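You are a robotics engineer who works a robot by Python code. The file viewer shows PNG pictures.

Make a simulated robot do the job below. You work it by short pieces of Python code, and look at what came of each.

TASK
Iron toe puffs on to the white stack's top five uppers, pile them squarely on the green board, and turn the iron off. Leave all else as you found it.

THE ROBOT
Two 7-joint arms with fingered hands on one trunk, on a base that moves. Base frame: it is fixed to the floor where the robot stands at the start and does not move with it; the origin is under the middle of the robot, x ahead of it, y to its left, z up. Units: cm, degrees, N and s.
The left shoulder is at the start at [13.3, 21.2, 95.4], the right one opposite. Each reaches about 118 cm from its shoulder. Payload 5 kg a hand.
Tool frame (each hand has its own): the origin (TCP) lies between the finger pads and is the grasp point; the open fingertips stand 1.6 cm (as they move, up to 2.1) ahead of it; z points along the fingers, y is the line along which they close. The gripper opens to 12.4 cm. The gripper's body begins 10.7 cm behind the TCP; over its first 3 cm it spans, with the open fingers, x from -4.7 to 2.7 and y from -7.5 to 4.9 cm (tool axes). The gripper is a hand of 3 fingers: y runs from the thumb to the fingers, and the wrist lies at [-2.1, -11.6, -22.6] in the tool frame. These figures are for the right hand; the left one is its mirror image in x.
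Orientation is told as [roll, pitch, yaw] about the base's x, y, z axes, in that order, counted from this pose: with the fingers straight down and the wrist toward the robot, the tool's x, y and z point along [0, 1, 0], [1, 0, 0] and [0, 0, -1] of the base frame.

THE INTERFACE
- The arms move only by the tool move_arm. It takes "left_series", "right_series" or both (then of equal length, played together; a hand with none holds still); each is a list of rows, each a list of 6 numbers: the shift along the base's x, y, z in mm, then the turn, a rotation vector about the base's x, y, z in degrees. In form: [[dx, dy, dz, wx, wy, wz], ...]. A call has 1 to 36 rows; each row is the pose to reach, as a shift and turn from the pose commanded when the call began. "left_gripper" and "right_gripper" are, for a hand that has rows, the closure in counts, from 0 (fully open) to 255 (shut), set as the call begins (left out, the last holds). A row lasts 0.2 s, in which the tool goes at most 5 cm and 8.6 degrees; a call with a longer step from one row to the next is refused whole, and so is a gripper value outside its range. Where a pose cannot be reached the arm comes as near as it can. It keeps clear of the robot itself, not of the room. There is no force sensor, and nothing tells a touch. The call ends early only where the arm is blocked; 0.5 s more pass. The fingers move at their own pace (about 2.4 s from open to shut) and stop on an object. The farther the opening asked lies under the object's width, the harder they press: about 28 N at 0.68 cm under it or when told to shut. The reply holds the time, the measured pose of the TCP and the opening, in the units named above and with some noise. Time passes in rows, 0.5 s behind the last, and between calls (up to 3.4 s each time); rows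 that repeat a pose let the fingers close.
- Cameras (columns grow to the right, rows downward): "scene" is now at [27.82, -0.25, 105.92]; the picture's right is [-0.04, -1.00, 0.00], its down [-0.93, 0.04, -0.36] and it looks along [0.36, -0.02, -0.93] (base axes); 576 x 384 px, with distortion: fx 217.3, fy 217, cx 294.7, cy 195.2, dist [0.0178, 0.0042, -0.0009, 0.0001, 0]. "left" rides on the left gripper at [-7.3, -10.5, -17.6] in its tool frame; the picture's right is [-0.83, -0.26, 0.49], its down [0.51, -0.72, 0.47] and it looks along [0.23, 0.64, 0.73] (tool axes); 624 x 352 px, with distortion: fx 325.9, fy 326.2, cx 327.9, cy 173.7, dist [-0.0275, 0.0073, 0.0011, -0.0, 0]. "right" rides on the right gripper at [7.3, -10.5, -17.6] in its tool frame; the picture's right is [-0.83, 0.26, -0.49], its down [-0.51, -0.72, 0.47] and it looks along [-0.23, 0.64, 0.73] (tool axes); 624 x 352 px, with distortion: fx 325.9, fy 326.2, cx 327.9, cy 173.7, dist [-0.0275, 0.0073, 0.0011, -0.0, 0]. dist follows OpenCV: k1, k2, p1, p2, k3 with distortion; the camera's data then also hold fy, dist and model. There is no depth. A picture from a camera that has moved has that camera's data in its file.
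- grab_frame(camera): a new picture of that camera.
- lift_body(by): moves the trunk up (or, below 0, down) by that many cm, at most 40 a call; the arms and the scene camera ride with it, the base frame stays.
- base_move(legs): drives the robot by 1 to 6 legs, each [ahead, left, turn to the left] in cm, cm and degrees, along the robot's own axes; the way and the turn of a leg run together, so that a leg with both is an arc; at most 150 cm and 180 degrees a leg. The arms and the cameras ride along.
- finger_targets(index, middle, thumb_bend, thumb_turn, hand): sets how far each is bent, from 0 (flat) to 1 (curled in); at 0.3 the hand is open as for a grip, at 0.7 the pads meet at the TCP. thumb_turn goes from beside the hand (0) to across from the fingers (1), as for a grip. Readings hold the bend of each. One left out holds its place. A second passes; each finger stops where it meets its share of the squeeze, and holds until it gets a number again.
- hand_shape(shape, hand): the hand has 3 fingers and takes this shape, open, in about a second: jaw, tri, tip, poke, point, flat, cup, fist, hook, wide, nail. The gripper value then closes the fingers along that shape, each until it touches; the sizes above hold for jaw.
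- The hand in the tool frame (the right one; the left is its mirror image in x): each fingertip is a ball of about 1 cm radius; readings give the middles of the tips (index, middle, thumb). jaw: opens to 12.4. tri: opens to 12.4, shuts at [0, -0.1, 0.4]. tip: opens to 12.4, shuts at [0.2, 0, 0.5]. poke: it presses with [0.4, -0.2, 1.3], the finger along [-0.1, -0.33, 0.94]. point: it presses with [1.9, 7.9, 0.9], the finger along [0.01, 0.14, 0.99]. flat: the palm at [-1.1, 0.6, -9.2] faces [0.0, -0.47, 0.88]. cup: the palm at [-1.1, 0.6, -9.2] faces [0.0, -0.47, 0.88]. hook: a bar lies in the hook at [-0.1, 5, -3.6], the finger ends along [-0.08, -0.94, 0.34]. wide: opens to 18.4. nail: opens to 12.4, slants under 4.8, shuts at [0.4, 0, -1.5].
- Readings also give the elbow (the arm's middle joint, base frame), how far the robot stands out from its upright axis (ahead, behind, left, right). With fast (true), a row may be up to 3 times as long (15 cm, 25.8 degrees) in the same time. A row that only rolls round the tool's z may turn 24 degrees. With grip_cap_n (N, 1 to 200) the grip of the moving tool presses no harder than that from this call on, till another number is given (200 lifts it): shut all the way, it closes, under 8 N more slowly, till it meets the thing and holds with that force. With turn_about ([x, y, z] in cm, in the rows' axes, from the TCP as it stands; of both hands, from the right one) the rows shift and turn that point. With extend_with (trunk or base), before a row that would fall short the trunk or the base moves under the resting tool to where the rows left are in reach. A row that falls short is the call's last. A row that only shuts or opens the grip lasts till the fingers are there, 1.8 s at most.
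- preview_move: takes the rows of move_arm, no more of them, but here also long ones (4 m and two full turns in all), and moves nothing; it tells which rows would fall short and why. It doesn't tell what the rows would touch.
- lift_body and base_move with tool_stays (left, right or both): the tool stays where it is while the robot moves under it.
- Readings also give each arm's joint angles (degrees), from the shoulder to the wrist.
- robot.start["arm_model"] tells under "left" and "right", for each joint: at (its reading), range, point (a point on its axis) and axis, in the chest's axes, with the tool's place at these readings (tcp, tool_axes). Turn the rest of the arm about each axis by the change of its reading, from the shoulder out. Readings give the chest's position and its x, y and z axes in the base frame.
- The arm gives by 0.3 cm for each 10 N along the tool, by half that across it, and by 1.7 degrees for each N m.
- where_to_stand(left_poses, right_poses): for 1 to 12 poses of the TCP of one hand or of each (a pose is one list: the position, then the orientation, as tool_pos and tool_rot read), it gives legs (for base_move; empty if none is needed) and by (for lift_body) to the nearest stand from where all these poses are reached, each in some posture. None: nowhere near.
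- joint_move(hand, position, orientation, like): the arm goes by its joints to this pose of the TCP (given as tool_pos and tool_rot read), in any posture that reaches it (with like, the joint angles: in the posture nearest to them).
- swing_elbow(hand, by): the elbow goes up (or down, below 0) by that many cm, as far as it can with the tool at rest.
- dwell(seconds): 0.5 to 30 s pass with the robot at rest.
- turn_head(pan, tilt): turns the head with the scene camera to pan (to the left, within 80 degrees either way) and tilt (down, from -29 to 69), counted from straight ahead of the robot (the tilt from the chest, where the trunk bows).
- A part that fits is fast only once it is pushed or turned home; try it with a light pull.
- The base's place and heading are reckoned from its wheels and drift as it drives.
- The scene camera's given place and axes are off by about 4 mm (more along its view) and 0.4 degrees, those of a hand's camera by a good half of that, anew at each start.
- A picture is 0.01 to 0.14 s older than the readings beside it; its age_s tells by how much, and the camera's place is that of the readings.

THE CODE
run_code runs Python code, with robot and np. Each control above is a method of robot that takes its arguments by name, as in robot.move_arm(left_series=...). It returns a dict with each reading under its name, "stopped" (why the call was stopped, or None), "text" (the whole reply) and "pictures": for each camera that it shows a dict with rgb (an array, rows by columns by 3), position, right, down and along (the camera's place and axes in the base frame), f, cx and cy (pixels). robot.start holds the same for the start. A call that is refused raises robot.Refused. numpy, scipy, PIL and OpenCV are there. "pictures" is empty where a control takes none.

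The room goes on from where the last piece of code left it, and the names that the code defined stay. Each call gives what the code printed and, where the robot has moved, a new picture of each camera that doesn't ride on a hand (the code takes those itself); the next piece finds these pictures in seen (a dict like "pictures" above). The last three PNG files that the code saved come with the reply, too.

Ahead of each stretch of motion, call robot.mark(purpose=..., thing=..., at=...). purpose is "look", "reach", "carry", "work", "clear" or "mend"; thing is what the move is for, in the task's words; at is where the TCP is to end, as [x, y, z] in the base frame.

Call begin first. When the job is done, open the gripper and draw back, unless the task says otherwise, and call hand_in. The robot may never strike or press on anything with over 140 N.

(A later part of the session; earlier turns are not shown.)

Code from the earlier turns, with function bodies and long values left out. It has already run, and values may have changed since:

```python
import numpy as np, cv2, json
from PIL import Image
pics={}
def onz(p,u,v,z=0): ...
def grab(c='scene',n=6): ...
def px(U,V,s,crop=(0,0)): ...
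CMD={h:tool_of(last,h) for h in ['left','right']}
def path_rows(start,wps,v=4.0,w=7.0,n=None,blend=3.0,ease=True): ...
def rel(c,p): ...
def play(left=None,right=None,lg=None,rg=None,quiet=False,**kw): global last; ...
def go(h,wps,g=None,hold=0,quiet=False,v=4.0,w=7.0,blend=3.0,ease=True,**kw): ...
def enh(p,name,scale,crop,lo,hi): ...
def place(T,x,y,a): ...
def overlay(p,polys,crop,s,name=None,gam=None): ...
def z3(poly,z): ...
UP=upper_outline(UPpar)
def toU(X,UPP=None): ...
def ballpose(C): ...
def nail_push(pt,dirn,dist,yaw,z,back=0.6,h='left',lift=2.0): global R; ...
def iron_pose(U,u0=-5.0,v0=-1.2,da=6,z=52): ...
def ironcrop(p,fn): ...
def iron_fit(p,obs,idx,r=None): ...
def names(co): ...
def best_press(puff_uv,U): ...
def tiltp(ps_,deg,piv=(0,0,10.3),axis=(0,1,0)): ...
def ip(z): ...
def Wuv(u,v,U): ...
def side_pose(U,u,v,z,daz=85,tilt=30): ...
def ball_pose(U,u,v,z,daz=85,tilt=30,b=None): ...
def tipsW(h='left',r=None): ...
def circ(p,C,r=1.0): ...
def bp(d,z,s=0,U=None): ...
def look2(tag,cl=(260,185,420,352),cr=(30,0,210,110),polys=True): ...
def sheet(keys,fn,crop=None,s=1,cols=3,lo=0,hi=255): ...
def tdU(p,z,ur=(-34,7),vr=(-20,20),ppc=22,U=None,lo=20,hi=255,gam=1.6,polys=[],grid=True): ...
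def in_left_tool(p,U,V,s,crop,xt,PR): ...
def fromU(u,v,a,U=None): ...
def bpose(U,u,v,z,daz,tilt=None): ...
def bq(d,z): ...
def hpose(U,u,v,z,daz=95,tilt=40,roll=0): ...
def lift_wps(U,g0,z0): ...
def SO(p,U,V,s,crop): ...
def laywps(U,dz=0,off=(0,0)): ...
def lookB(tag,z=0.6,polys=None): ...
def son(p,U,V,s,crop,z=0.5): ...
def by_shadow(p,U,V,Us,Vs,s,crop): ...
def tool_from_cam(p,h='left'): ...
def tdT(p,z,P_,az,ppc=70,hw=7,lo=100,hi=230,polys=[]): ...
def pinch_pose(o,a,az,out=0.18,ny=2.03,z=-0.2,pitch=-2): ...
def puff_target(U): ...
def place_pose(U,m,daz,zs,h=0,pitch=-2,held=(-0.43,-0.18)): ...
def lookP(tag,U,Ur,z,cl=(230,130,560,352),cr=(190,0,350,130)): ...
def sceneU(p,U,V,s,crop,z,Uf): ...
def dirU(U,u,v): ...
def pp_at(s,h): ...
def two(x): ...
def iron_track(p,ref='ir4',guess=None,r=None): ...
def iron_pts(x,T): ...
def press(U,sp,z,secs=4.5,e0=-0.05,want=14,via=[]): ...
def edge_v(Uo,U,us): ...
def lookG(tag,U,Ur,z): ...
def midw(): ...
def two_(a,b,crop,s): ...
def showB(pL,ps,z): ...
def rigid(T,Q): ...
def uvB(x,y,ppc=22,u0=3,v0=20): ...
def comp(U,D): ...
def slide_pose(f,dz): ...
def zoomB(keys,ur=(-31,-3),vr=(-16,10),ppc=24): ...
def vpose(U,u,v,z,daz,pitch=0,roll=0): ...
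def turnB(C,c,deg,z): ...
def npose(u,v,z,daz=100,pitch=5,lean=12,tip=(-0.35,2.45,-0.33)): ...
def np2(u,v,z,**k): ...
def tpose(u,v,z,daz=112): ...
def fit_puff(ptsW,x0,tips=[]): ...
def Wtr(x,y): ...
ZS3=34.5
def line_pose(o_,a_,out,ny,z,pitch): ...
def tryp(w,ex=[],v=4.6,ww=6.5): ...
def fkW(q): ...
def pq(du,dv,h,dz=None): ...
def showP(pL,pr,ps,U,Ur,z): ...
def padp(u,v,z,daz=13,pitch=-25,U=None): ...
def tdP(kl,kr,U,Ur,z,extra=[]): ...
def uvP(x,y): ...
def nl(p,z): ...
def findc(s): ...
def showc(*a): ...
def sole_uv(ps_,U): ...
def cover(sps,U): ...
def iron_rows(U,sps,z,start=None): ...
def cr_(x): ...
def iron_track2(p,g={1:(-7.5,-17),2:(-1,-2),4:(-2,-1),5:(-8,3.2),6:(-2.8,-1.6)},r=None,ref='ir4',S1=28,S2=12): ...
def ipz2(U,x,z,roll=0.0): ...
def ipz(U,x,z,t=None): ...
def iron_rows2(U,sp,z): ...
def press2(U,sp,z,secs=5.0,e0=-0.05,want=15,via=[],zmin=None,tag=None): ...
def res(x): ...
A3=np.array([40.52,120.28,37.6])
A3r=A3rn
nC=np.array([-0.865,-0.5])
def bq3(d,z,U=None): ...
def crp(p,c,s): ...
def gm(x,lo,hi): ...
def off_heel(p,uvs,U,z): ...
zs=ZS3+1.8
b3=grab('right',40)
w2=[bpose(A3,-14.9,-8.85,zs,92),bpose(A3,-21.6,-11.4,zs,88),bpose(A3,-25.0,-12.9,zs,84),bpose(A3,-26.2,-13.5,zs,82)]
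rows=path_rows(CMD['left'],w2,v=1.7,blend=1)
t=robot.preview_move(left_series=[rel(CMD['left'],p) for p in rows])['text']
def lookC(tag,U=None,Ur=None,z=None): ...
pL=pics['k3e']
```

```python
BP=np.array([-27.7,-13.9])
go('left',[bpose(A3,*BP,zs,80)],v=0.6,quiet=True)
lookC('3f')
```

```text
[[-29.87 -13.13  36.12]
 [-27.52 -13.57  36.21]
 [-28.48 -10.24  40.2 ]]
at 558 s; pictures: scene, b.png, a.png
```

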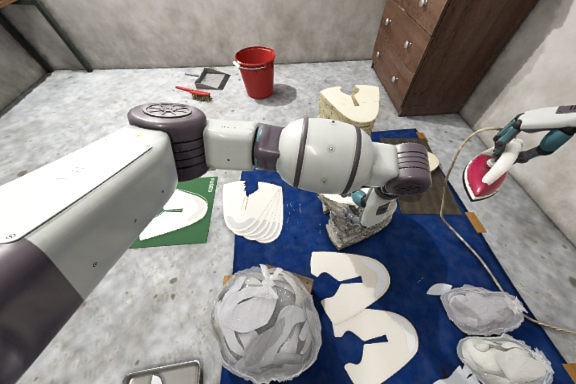

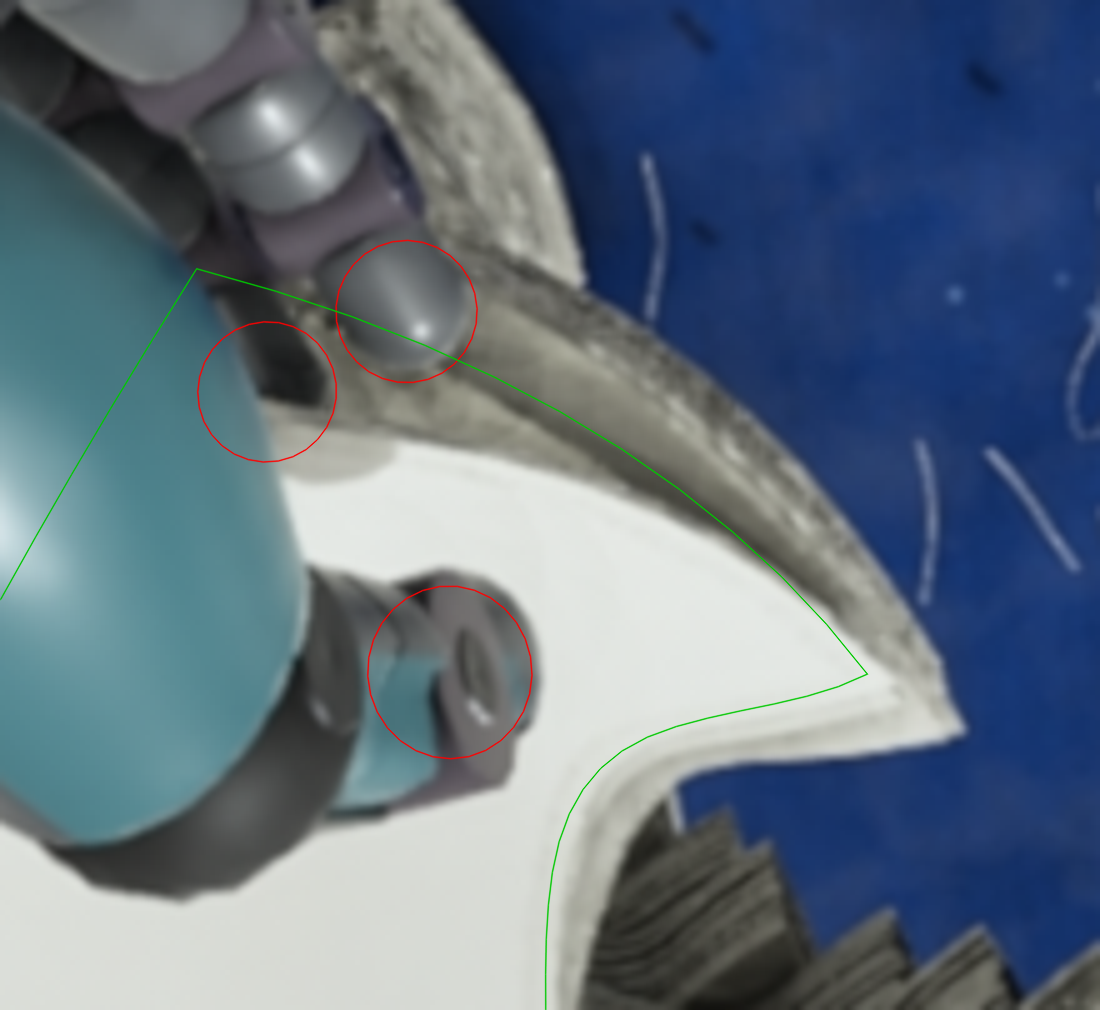

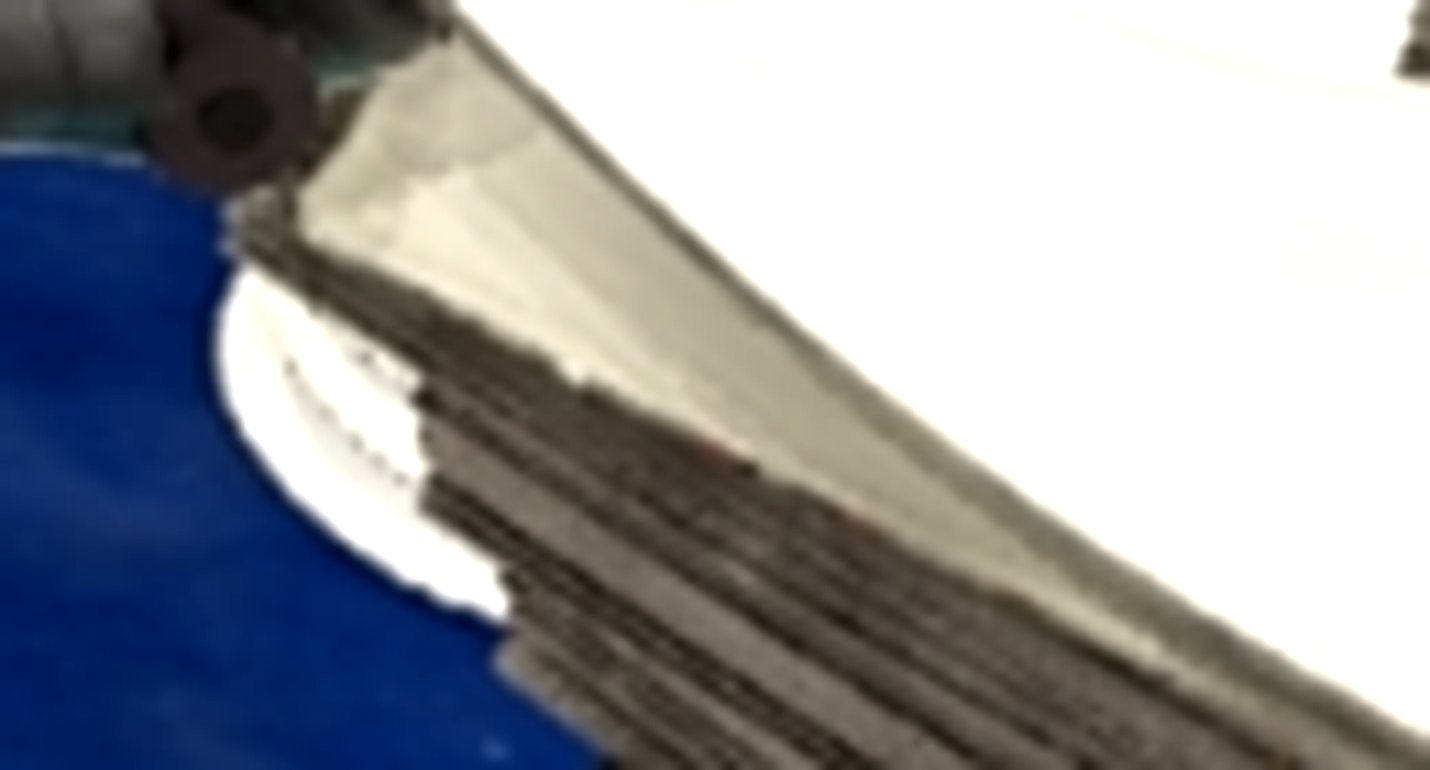

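```python
def lookD(tag,ref='3f',U=None):
    U=A3 if U is None else U
    print(np.round([toU(t,U) for t in tipsW()],2)[1])
    pL=grab('left',12); pics['k'+tag]=pL; pr=grab('right',30); pics['rk'+tag]=pr
    Image.fromarray(np.hstack([gm(crp(pics['k'+k],(285,195,445,320),5.5),20,230) for k in (ref,tag)])).save('b.png')
    Image.fromarray(np.vstack([gm(crp(pics['rk'+k],(70,0,200,60),10),30,230) for k in (ref,tag)])).save('a.png')
BP=BP+nC*0.6
go('left',[bpose(A3,*BP,zs,80)],v=0.3,quiet=True)
lookD('3g')
```

```text
[-27.97 -14.17  36.24]
at 559 s; pictures: scene, b.png, a.png
```

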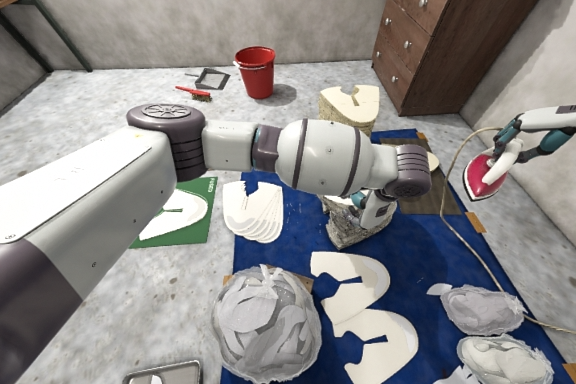

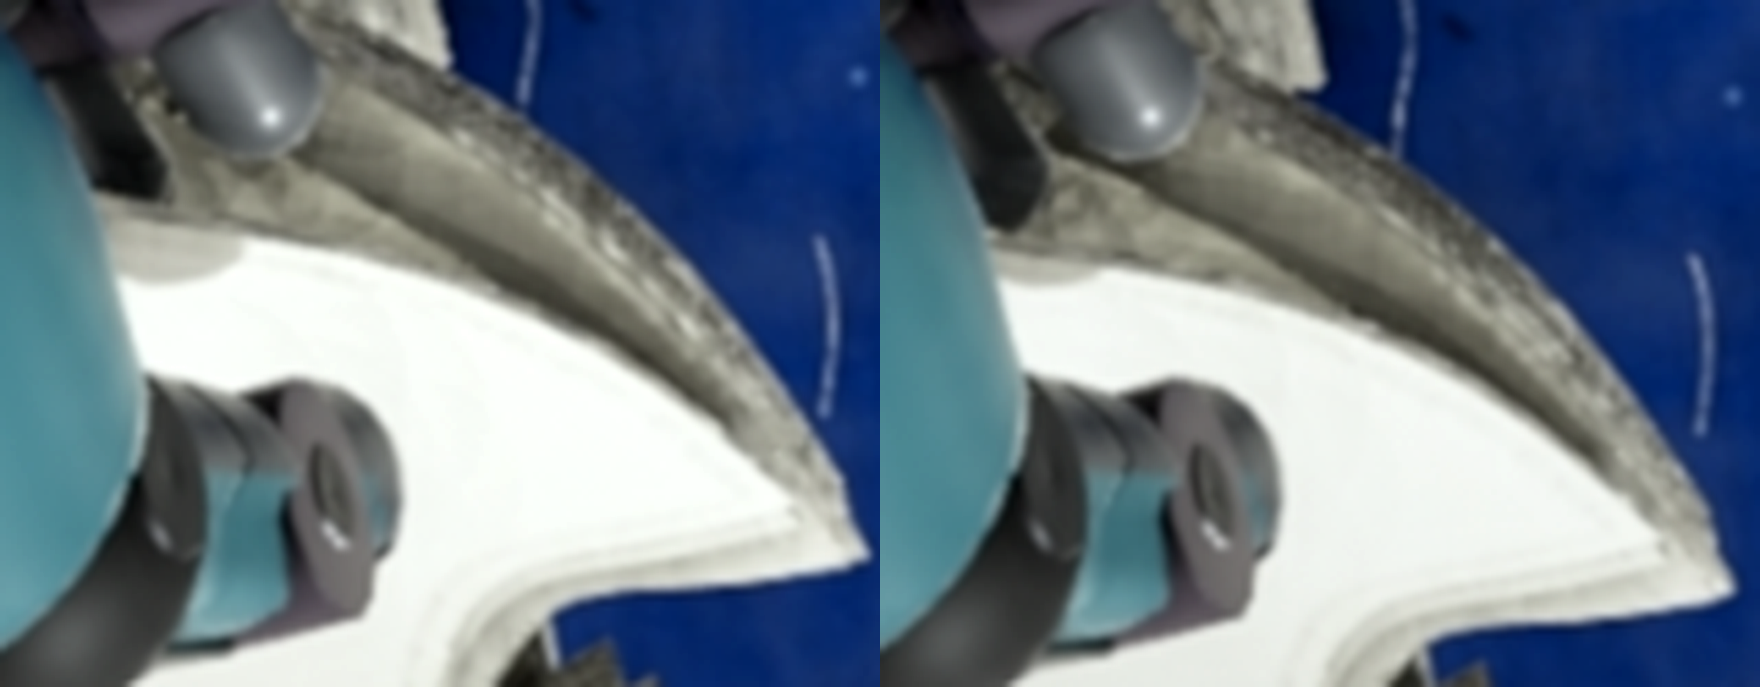

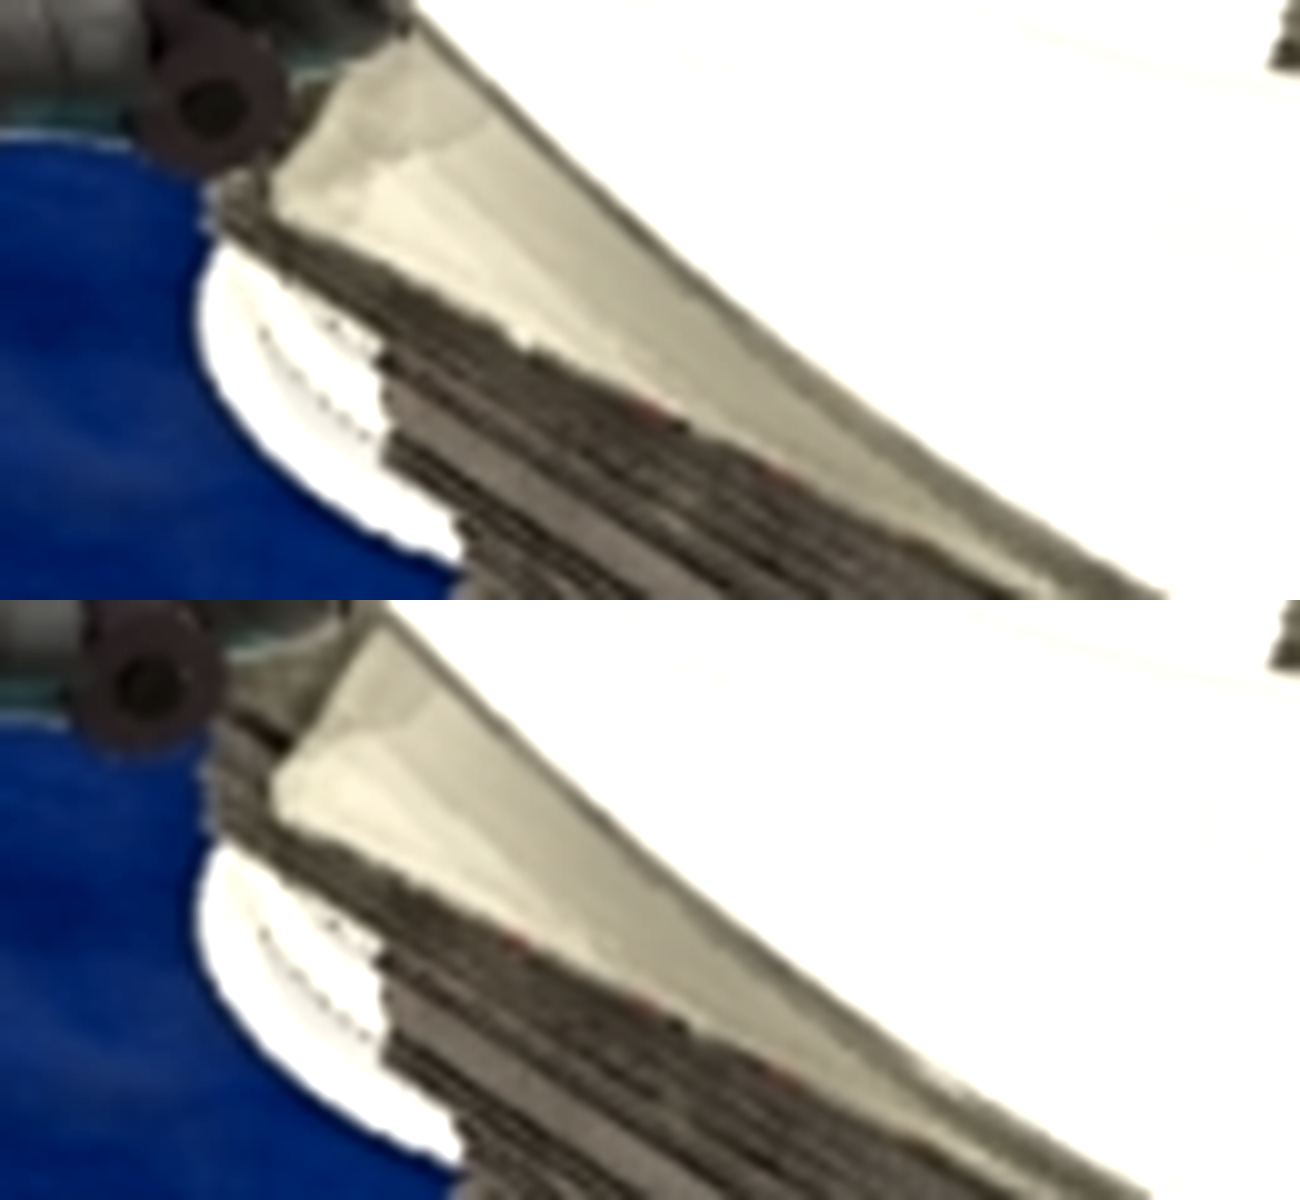

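```python
BP=BP+nC*0.35
go('left',[bpose(A3,*BP,zs,80)],v=0.2,quiet=True)
lookD('3h','3g')
```

```text
[-28.26 -14.22  36.15]
at 560 s; pictures: scene, b.png, a.png
```

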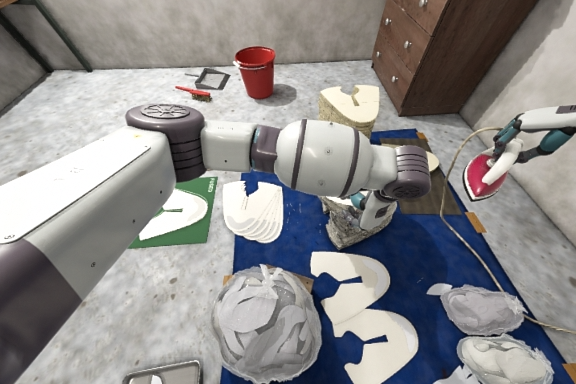

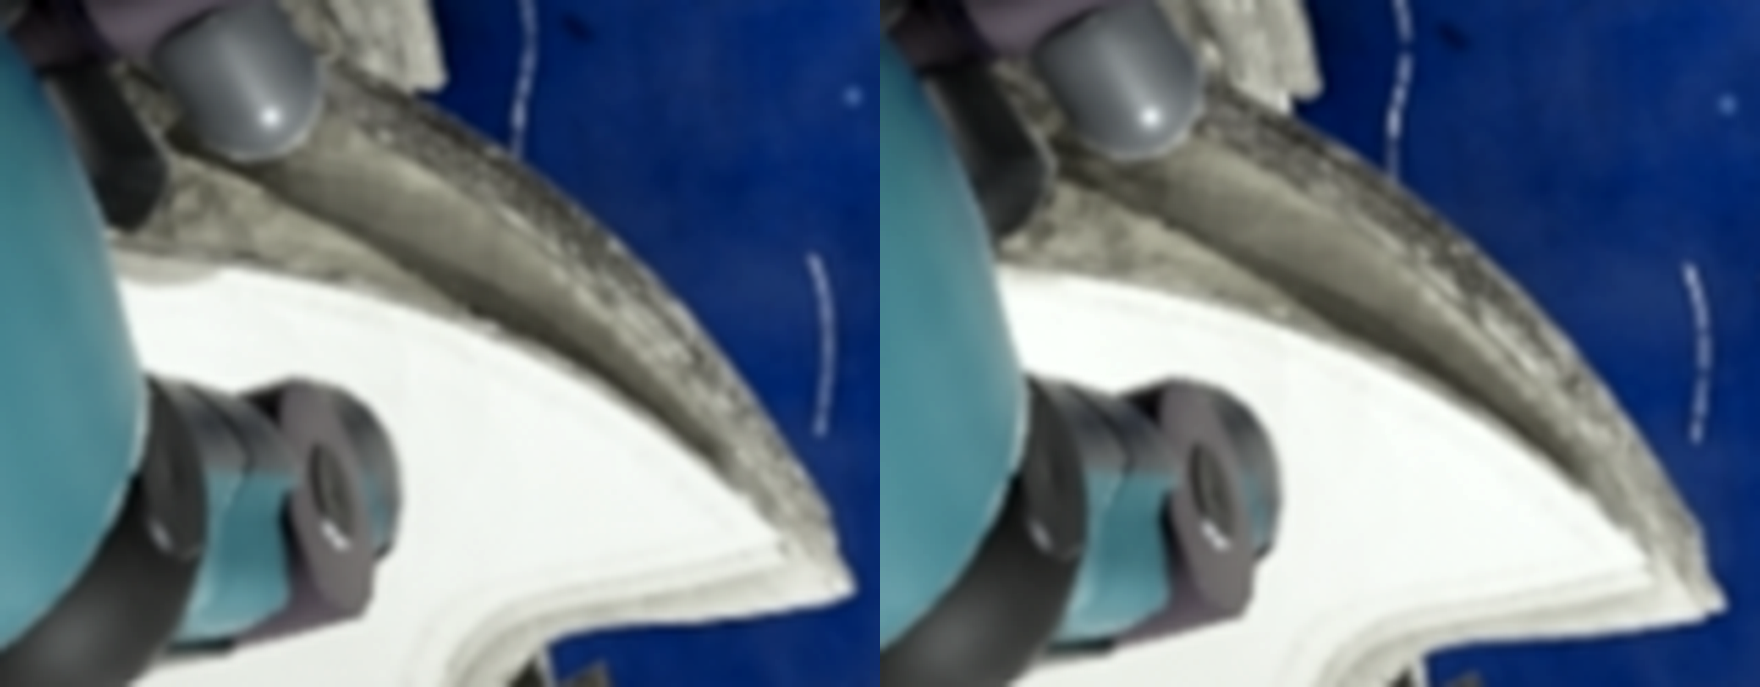

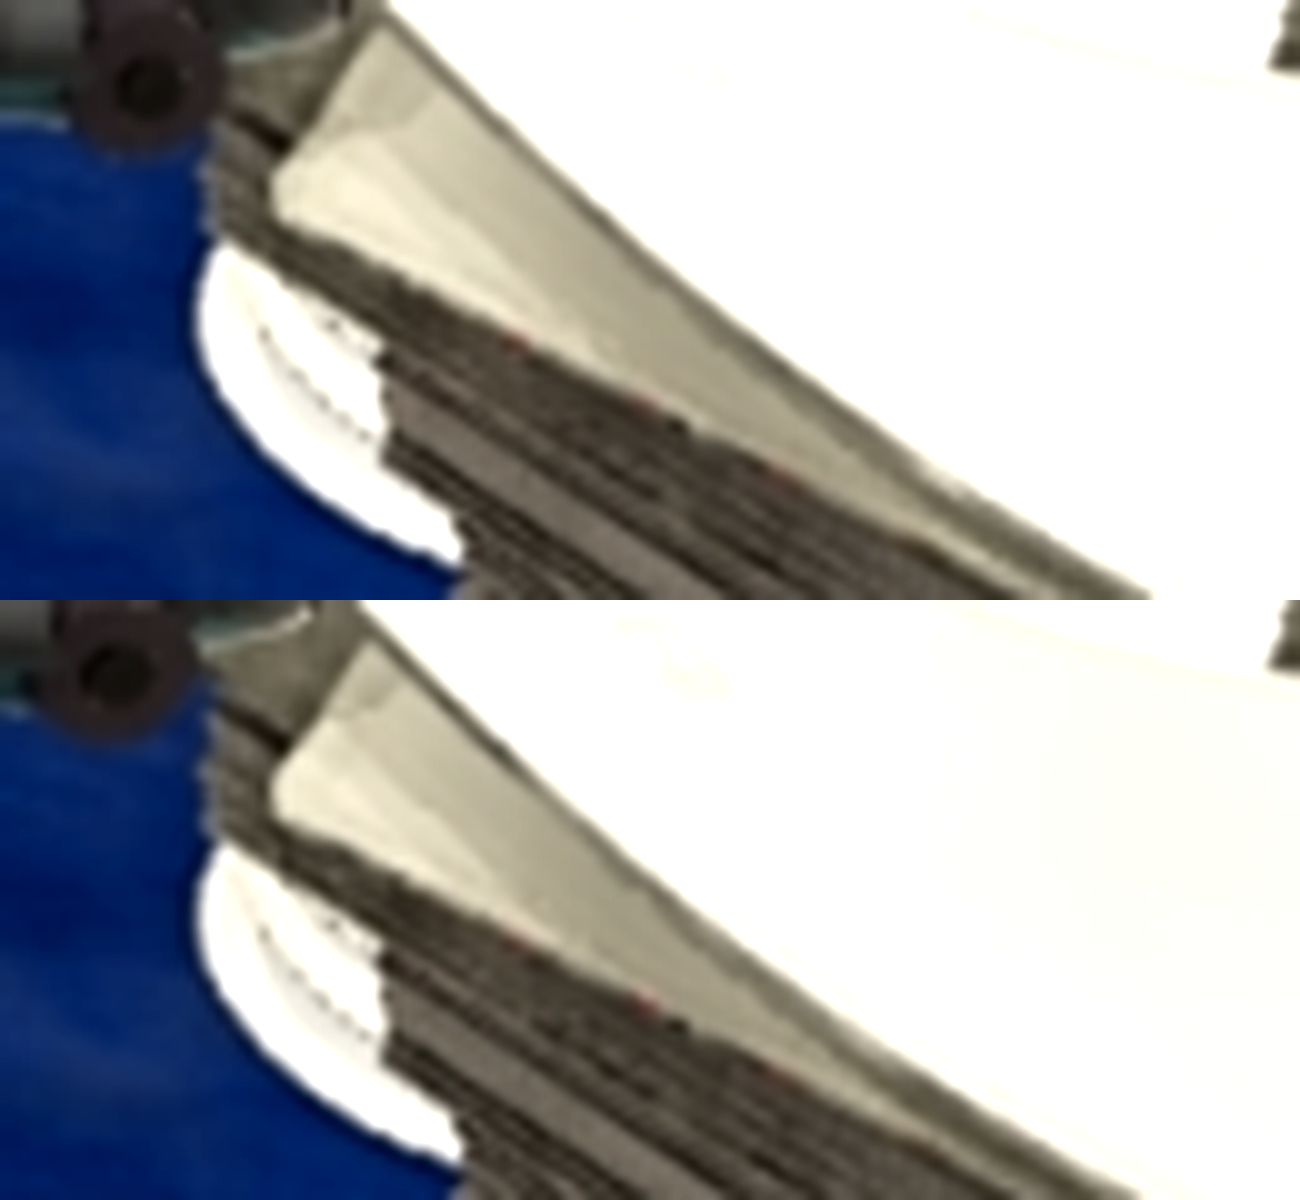

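```python
BP=BP+nC*0.2
go('left',[bpose(A3,*BP,zs,80)],v=0.2,quiet=True)
lookD('3i','3h')
```

```text
[-28.63 -14.36  36.26]
at 561 s; pictures: scene, b.png, a.png
```

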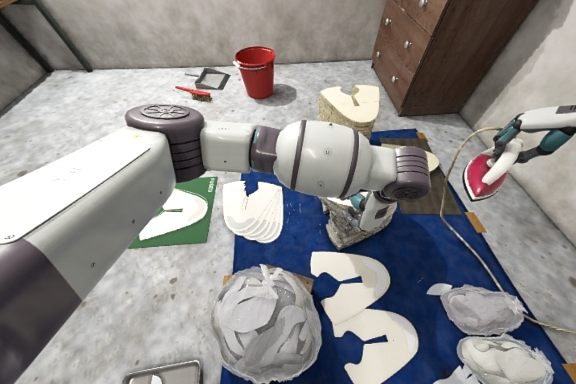

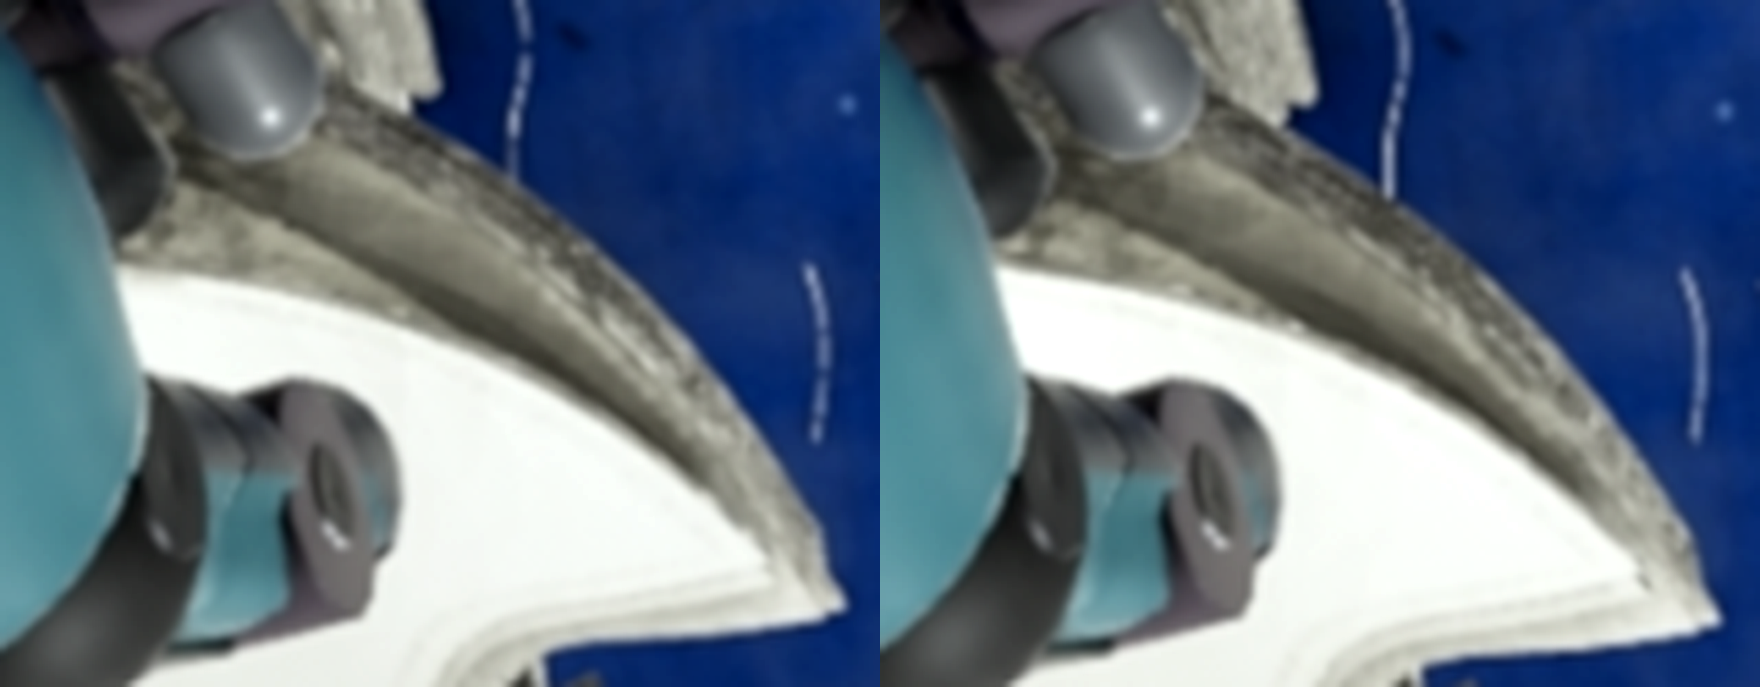

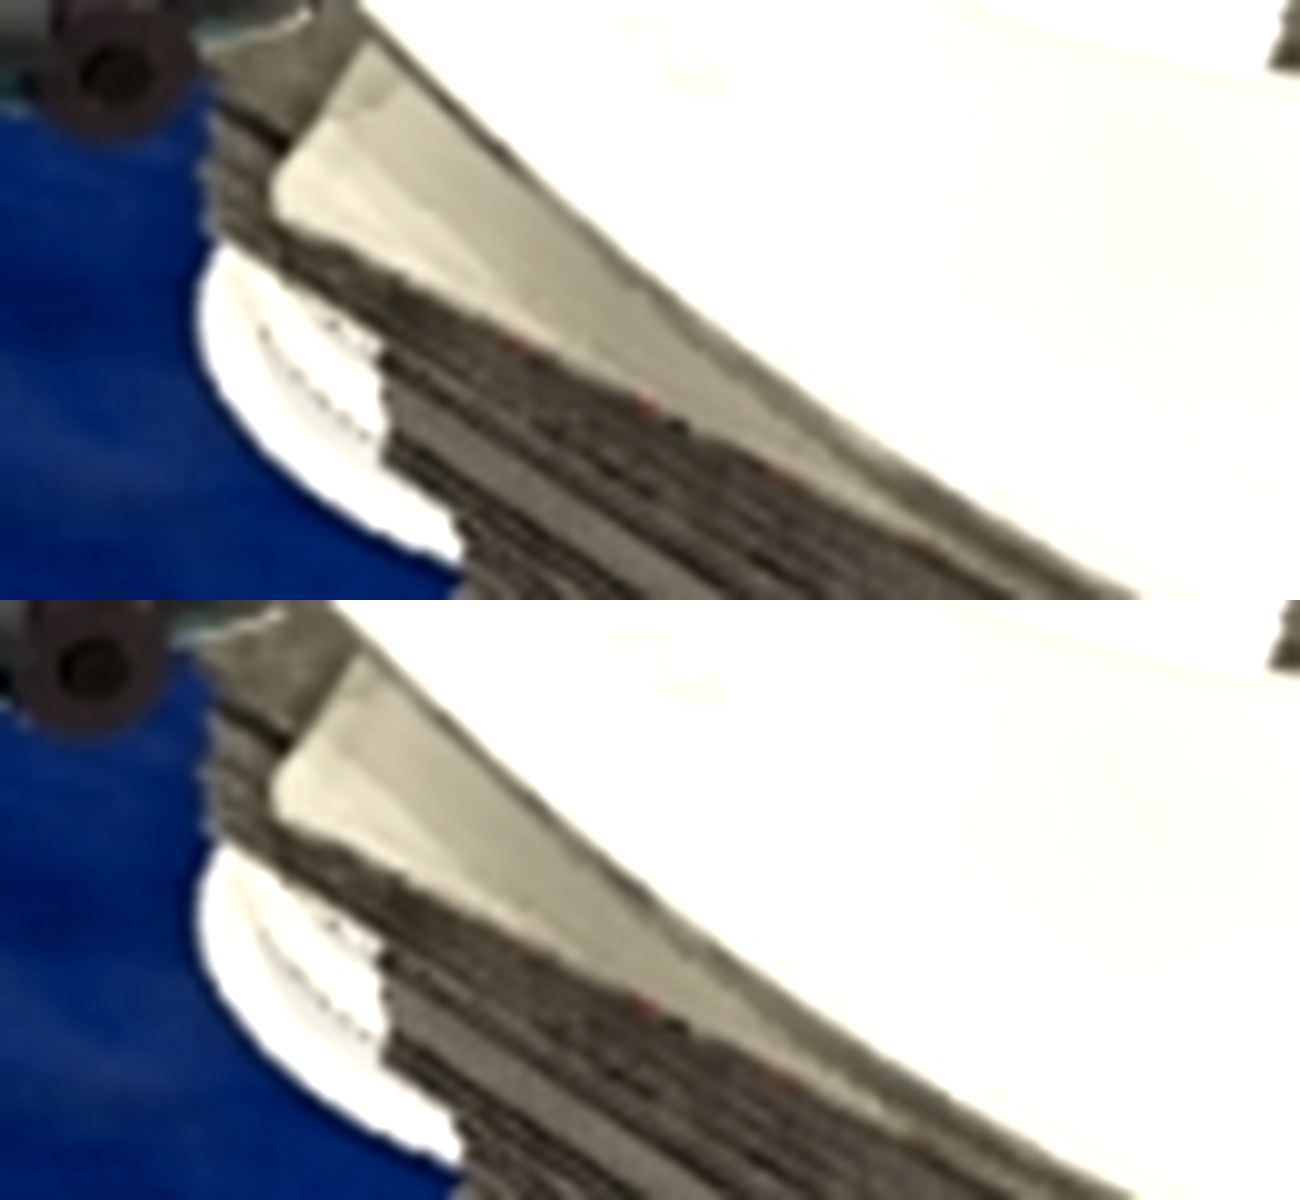

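```python
BP=BP+nC*0.15
go('left',[bpose(A3,*BP,zs,80)],v=0.2,quiet=True)
lookD('3j','3i')
```

```text
[-28.74 -14.58  36.18]
at 562 s; pictures: scene, b.png, a.png
```

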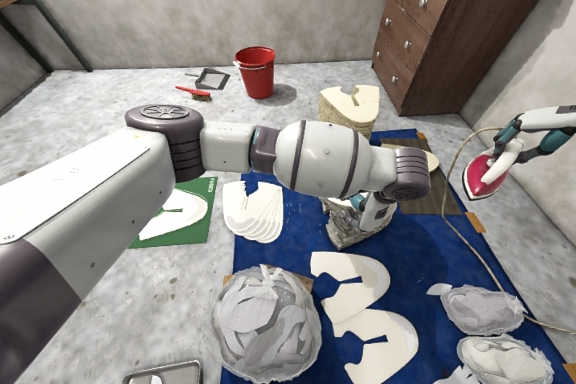

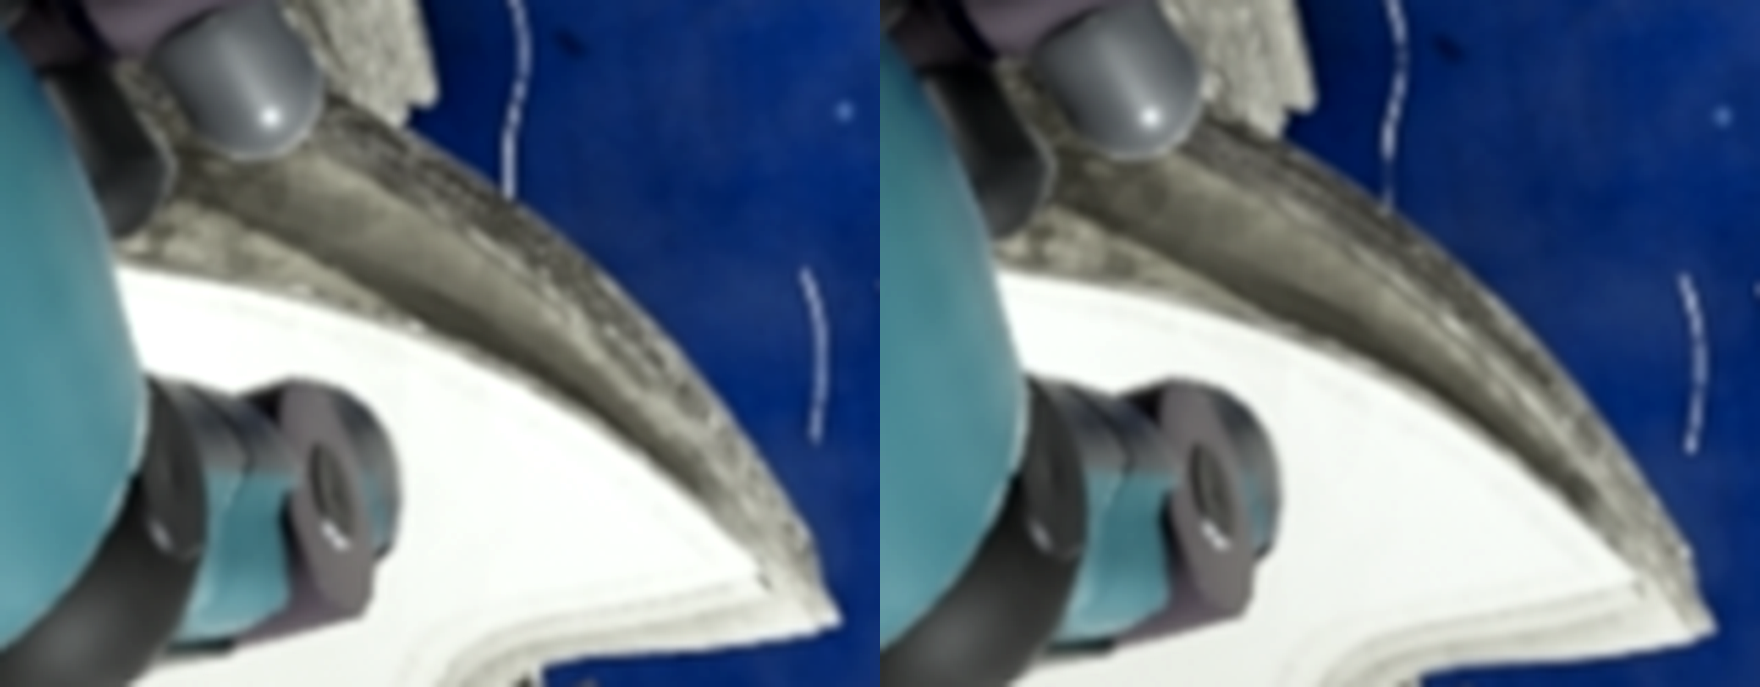

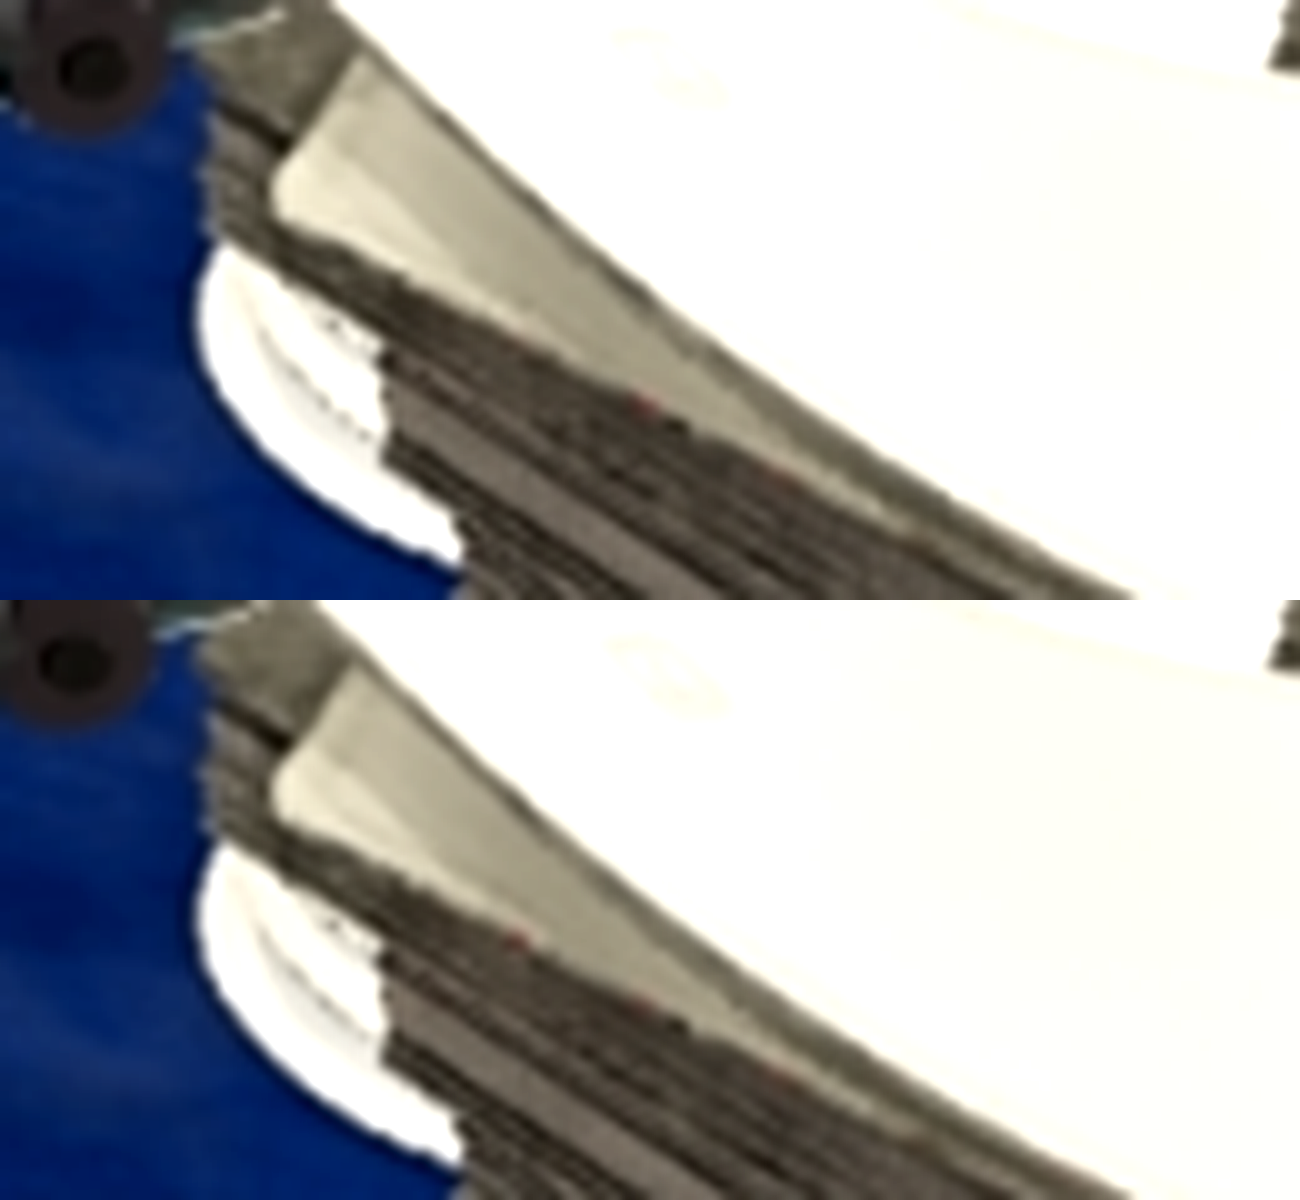

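```python
def roi(p): return p['rgb'][8:40,92:135].astype(float).mean(2)
ref=pics['rk3j']
for i in range(3):
    BP=BP+nC*0.1
    go('left',[bpose(A3,*BP,zs,80)],v=0.2,quiet=True)
    p=grab('right',12); d=np.abs(roi(p)-roi(ref)); print(i,np.round(BP,2),round(d.mean(),1),round(np.percentile(d,95),1),round(d[10:,:14].max(),1)); ref=p
    if np.percentile(d,95)>22 or d[10:,:14].max()>22: break
lookD('3k','3j')
```

```text
0 [-28.91 -14.6 ] 1.5 4.7 10.3
1 [-29.   -14.65] 12.5 56.4 36.7
[-28.88 -14.53  36.18]
at 563 s; pictures: scene, b.png, a.png
```

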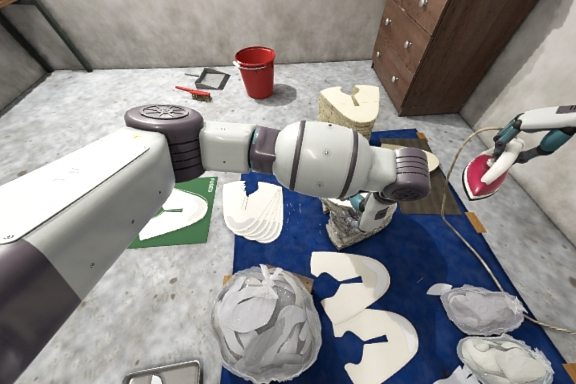

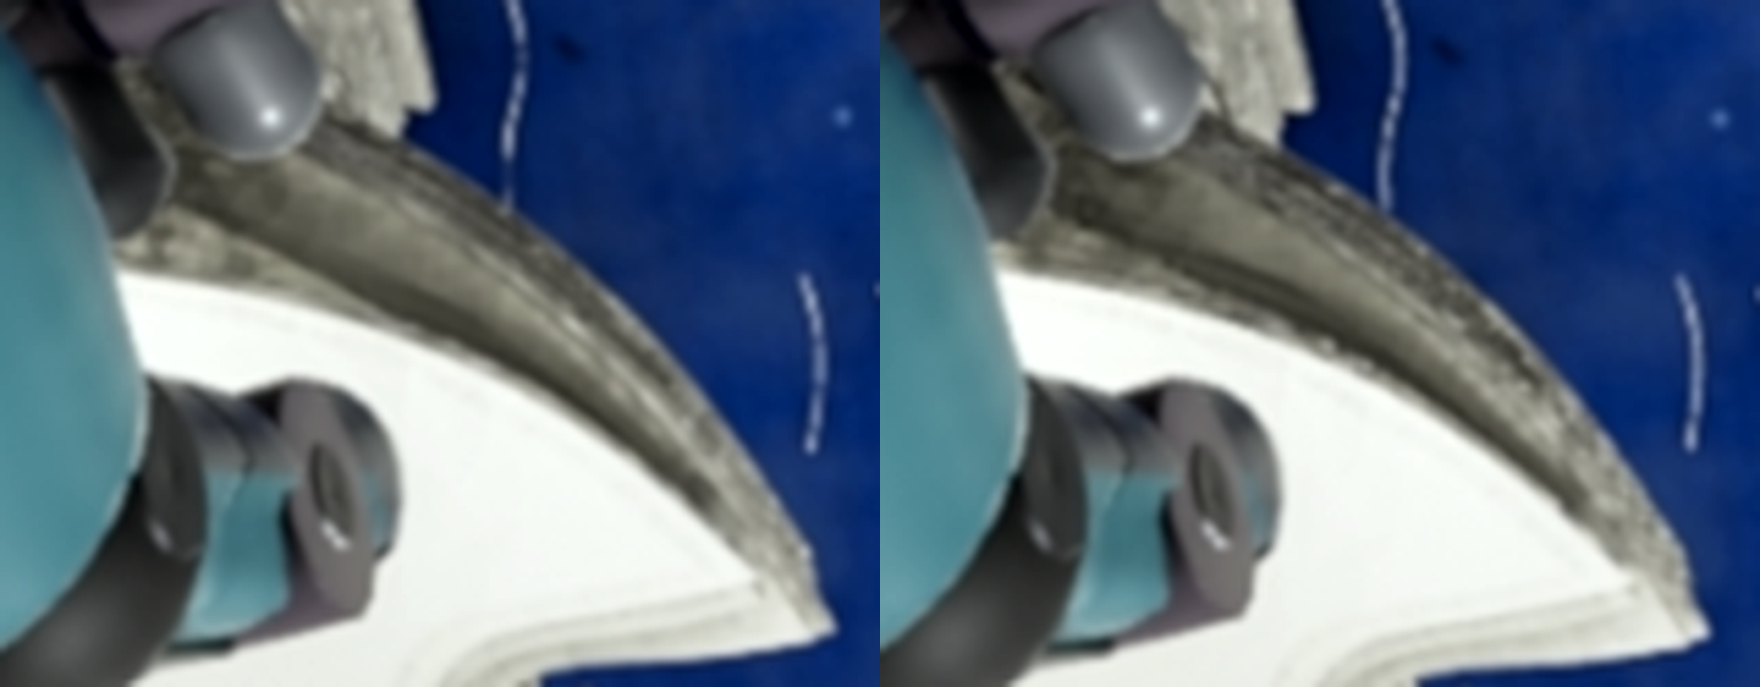

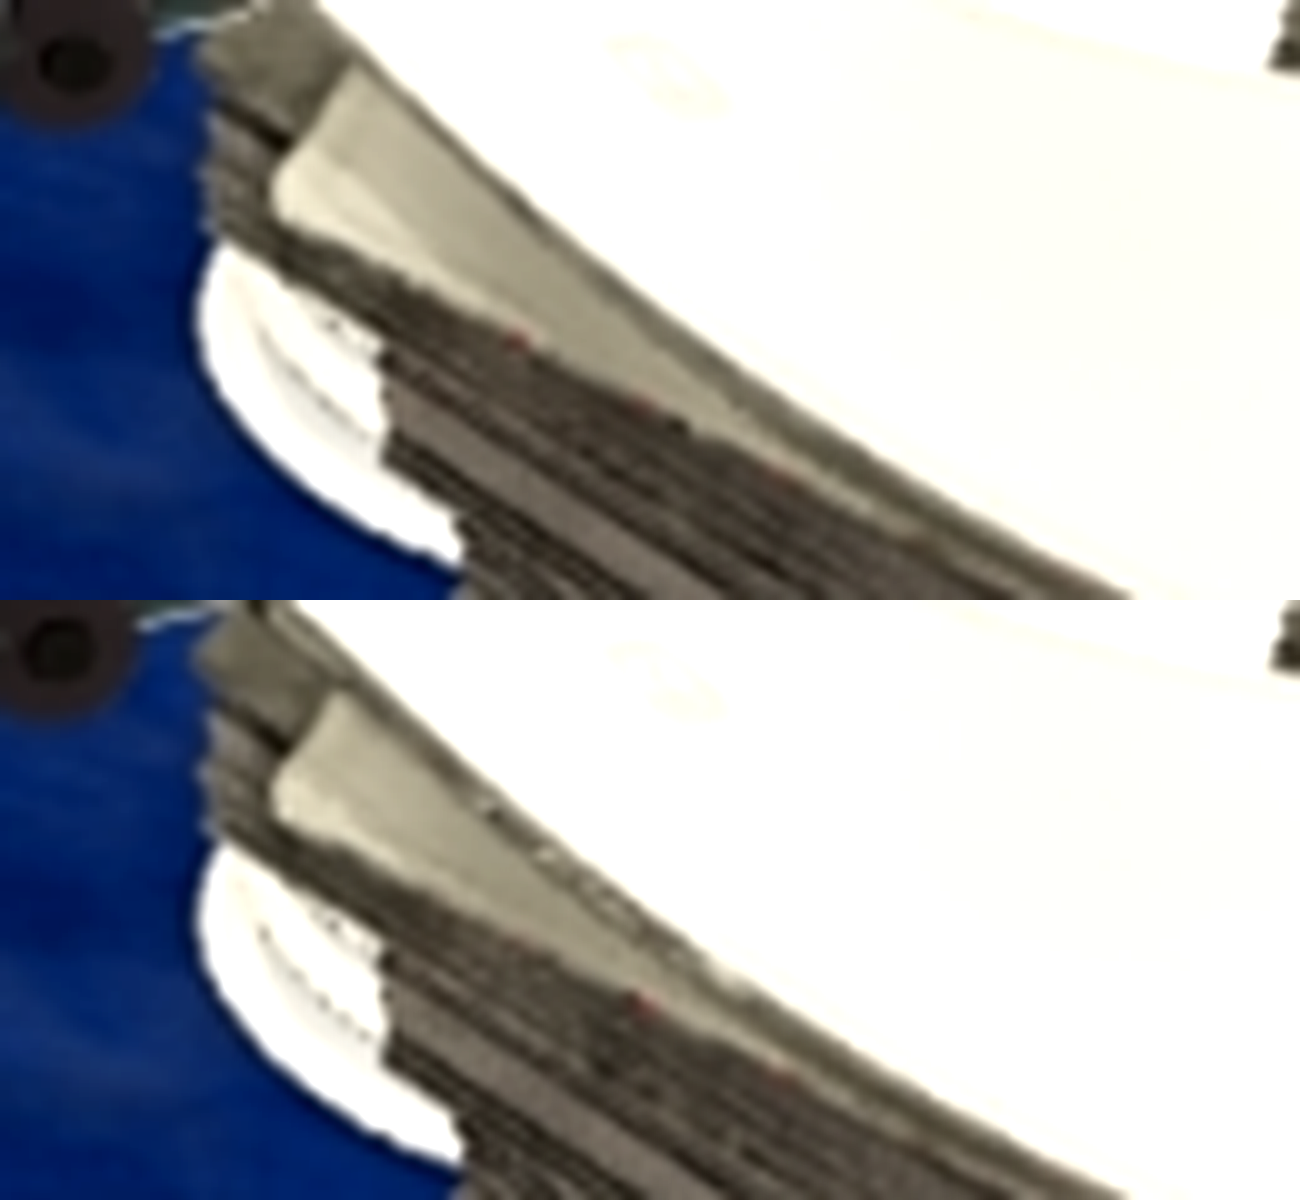

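```python
BP=BP+nC*0.1
go('left',[bpose(A3,*BP,zs,80)],v=0.2,quiet=True)
lookD('3l','3k')
```

```text
[-28.92 -14.59  36.28]
at 563 s; pictures: scene, b.png, a.png
```

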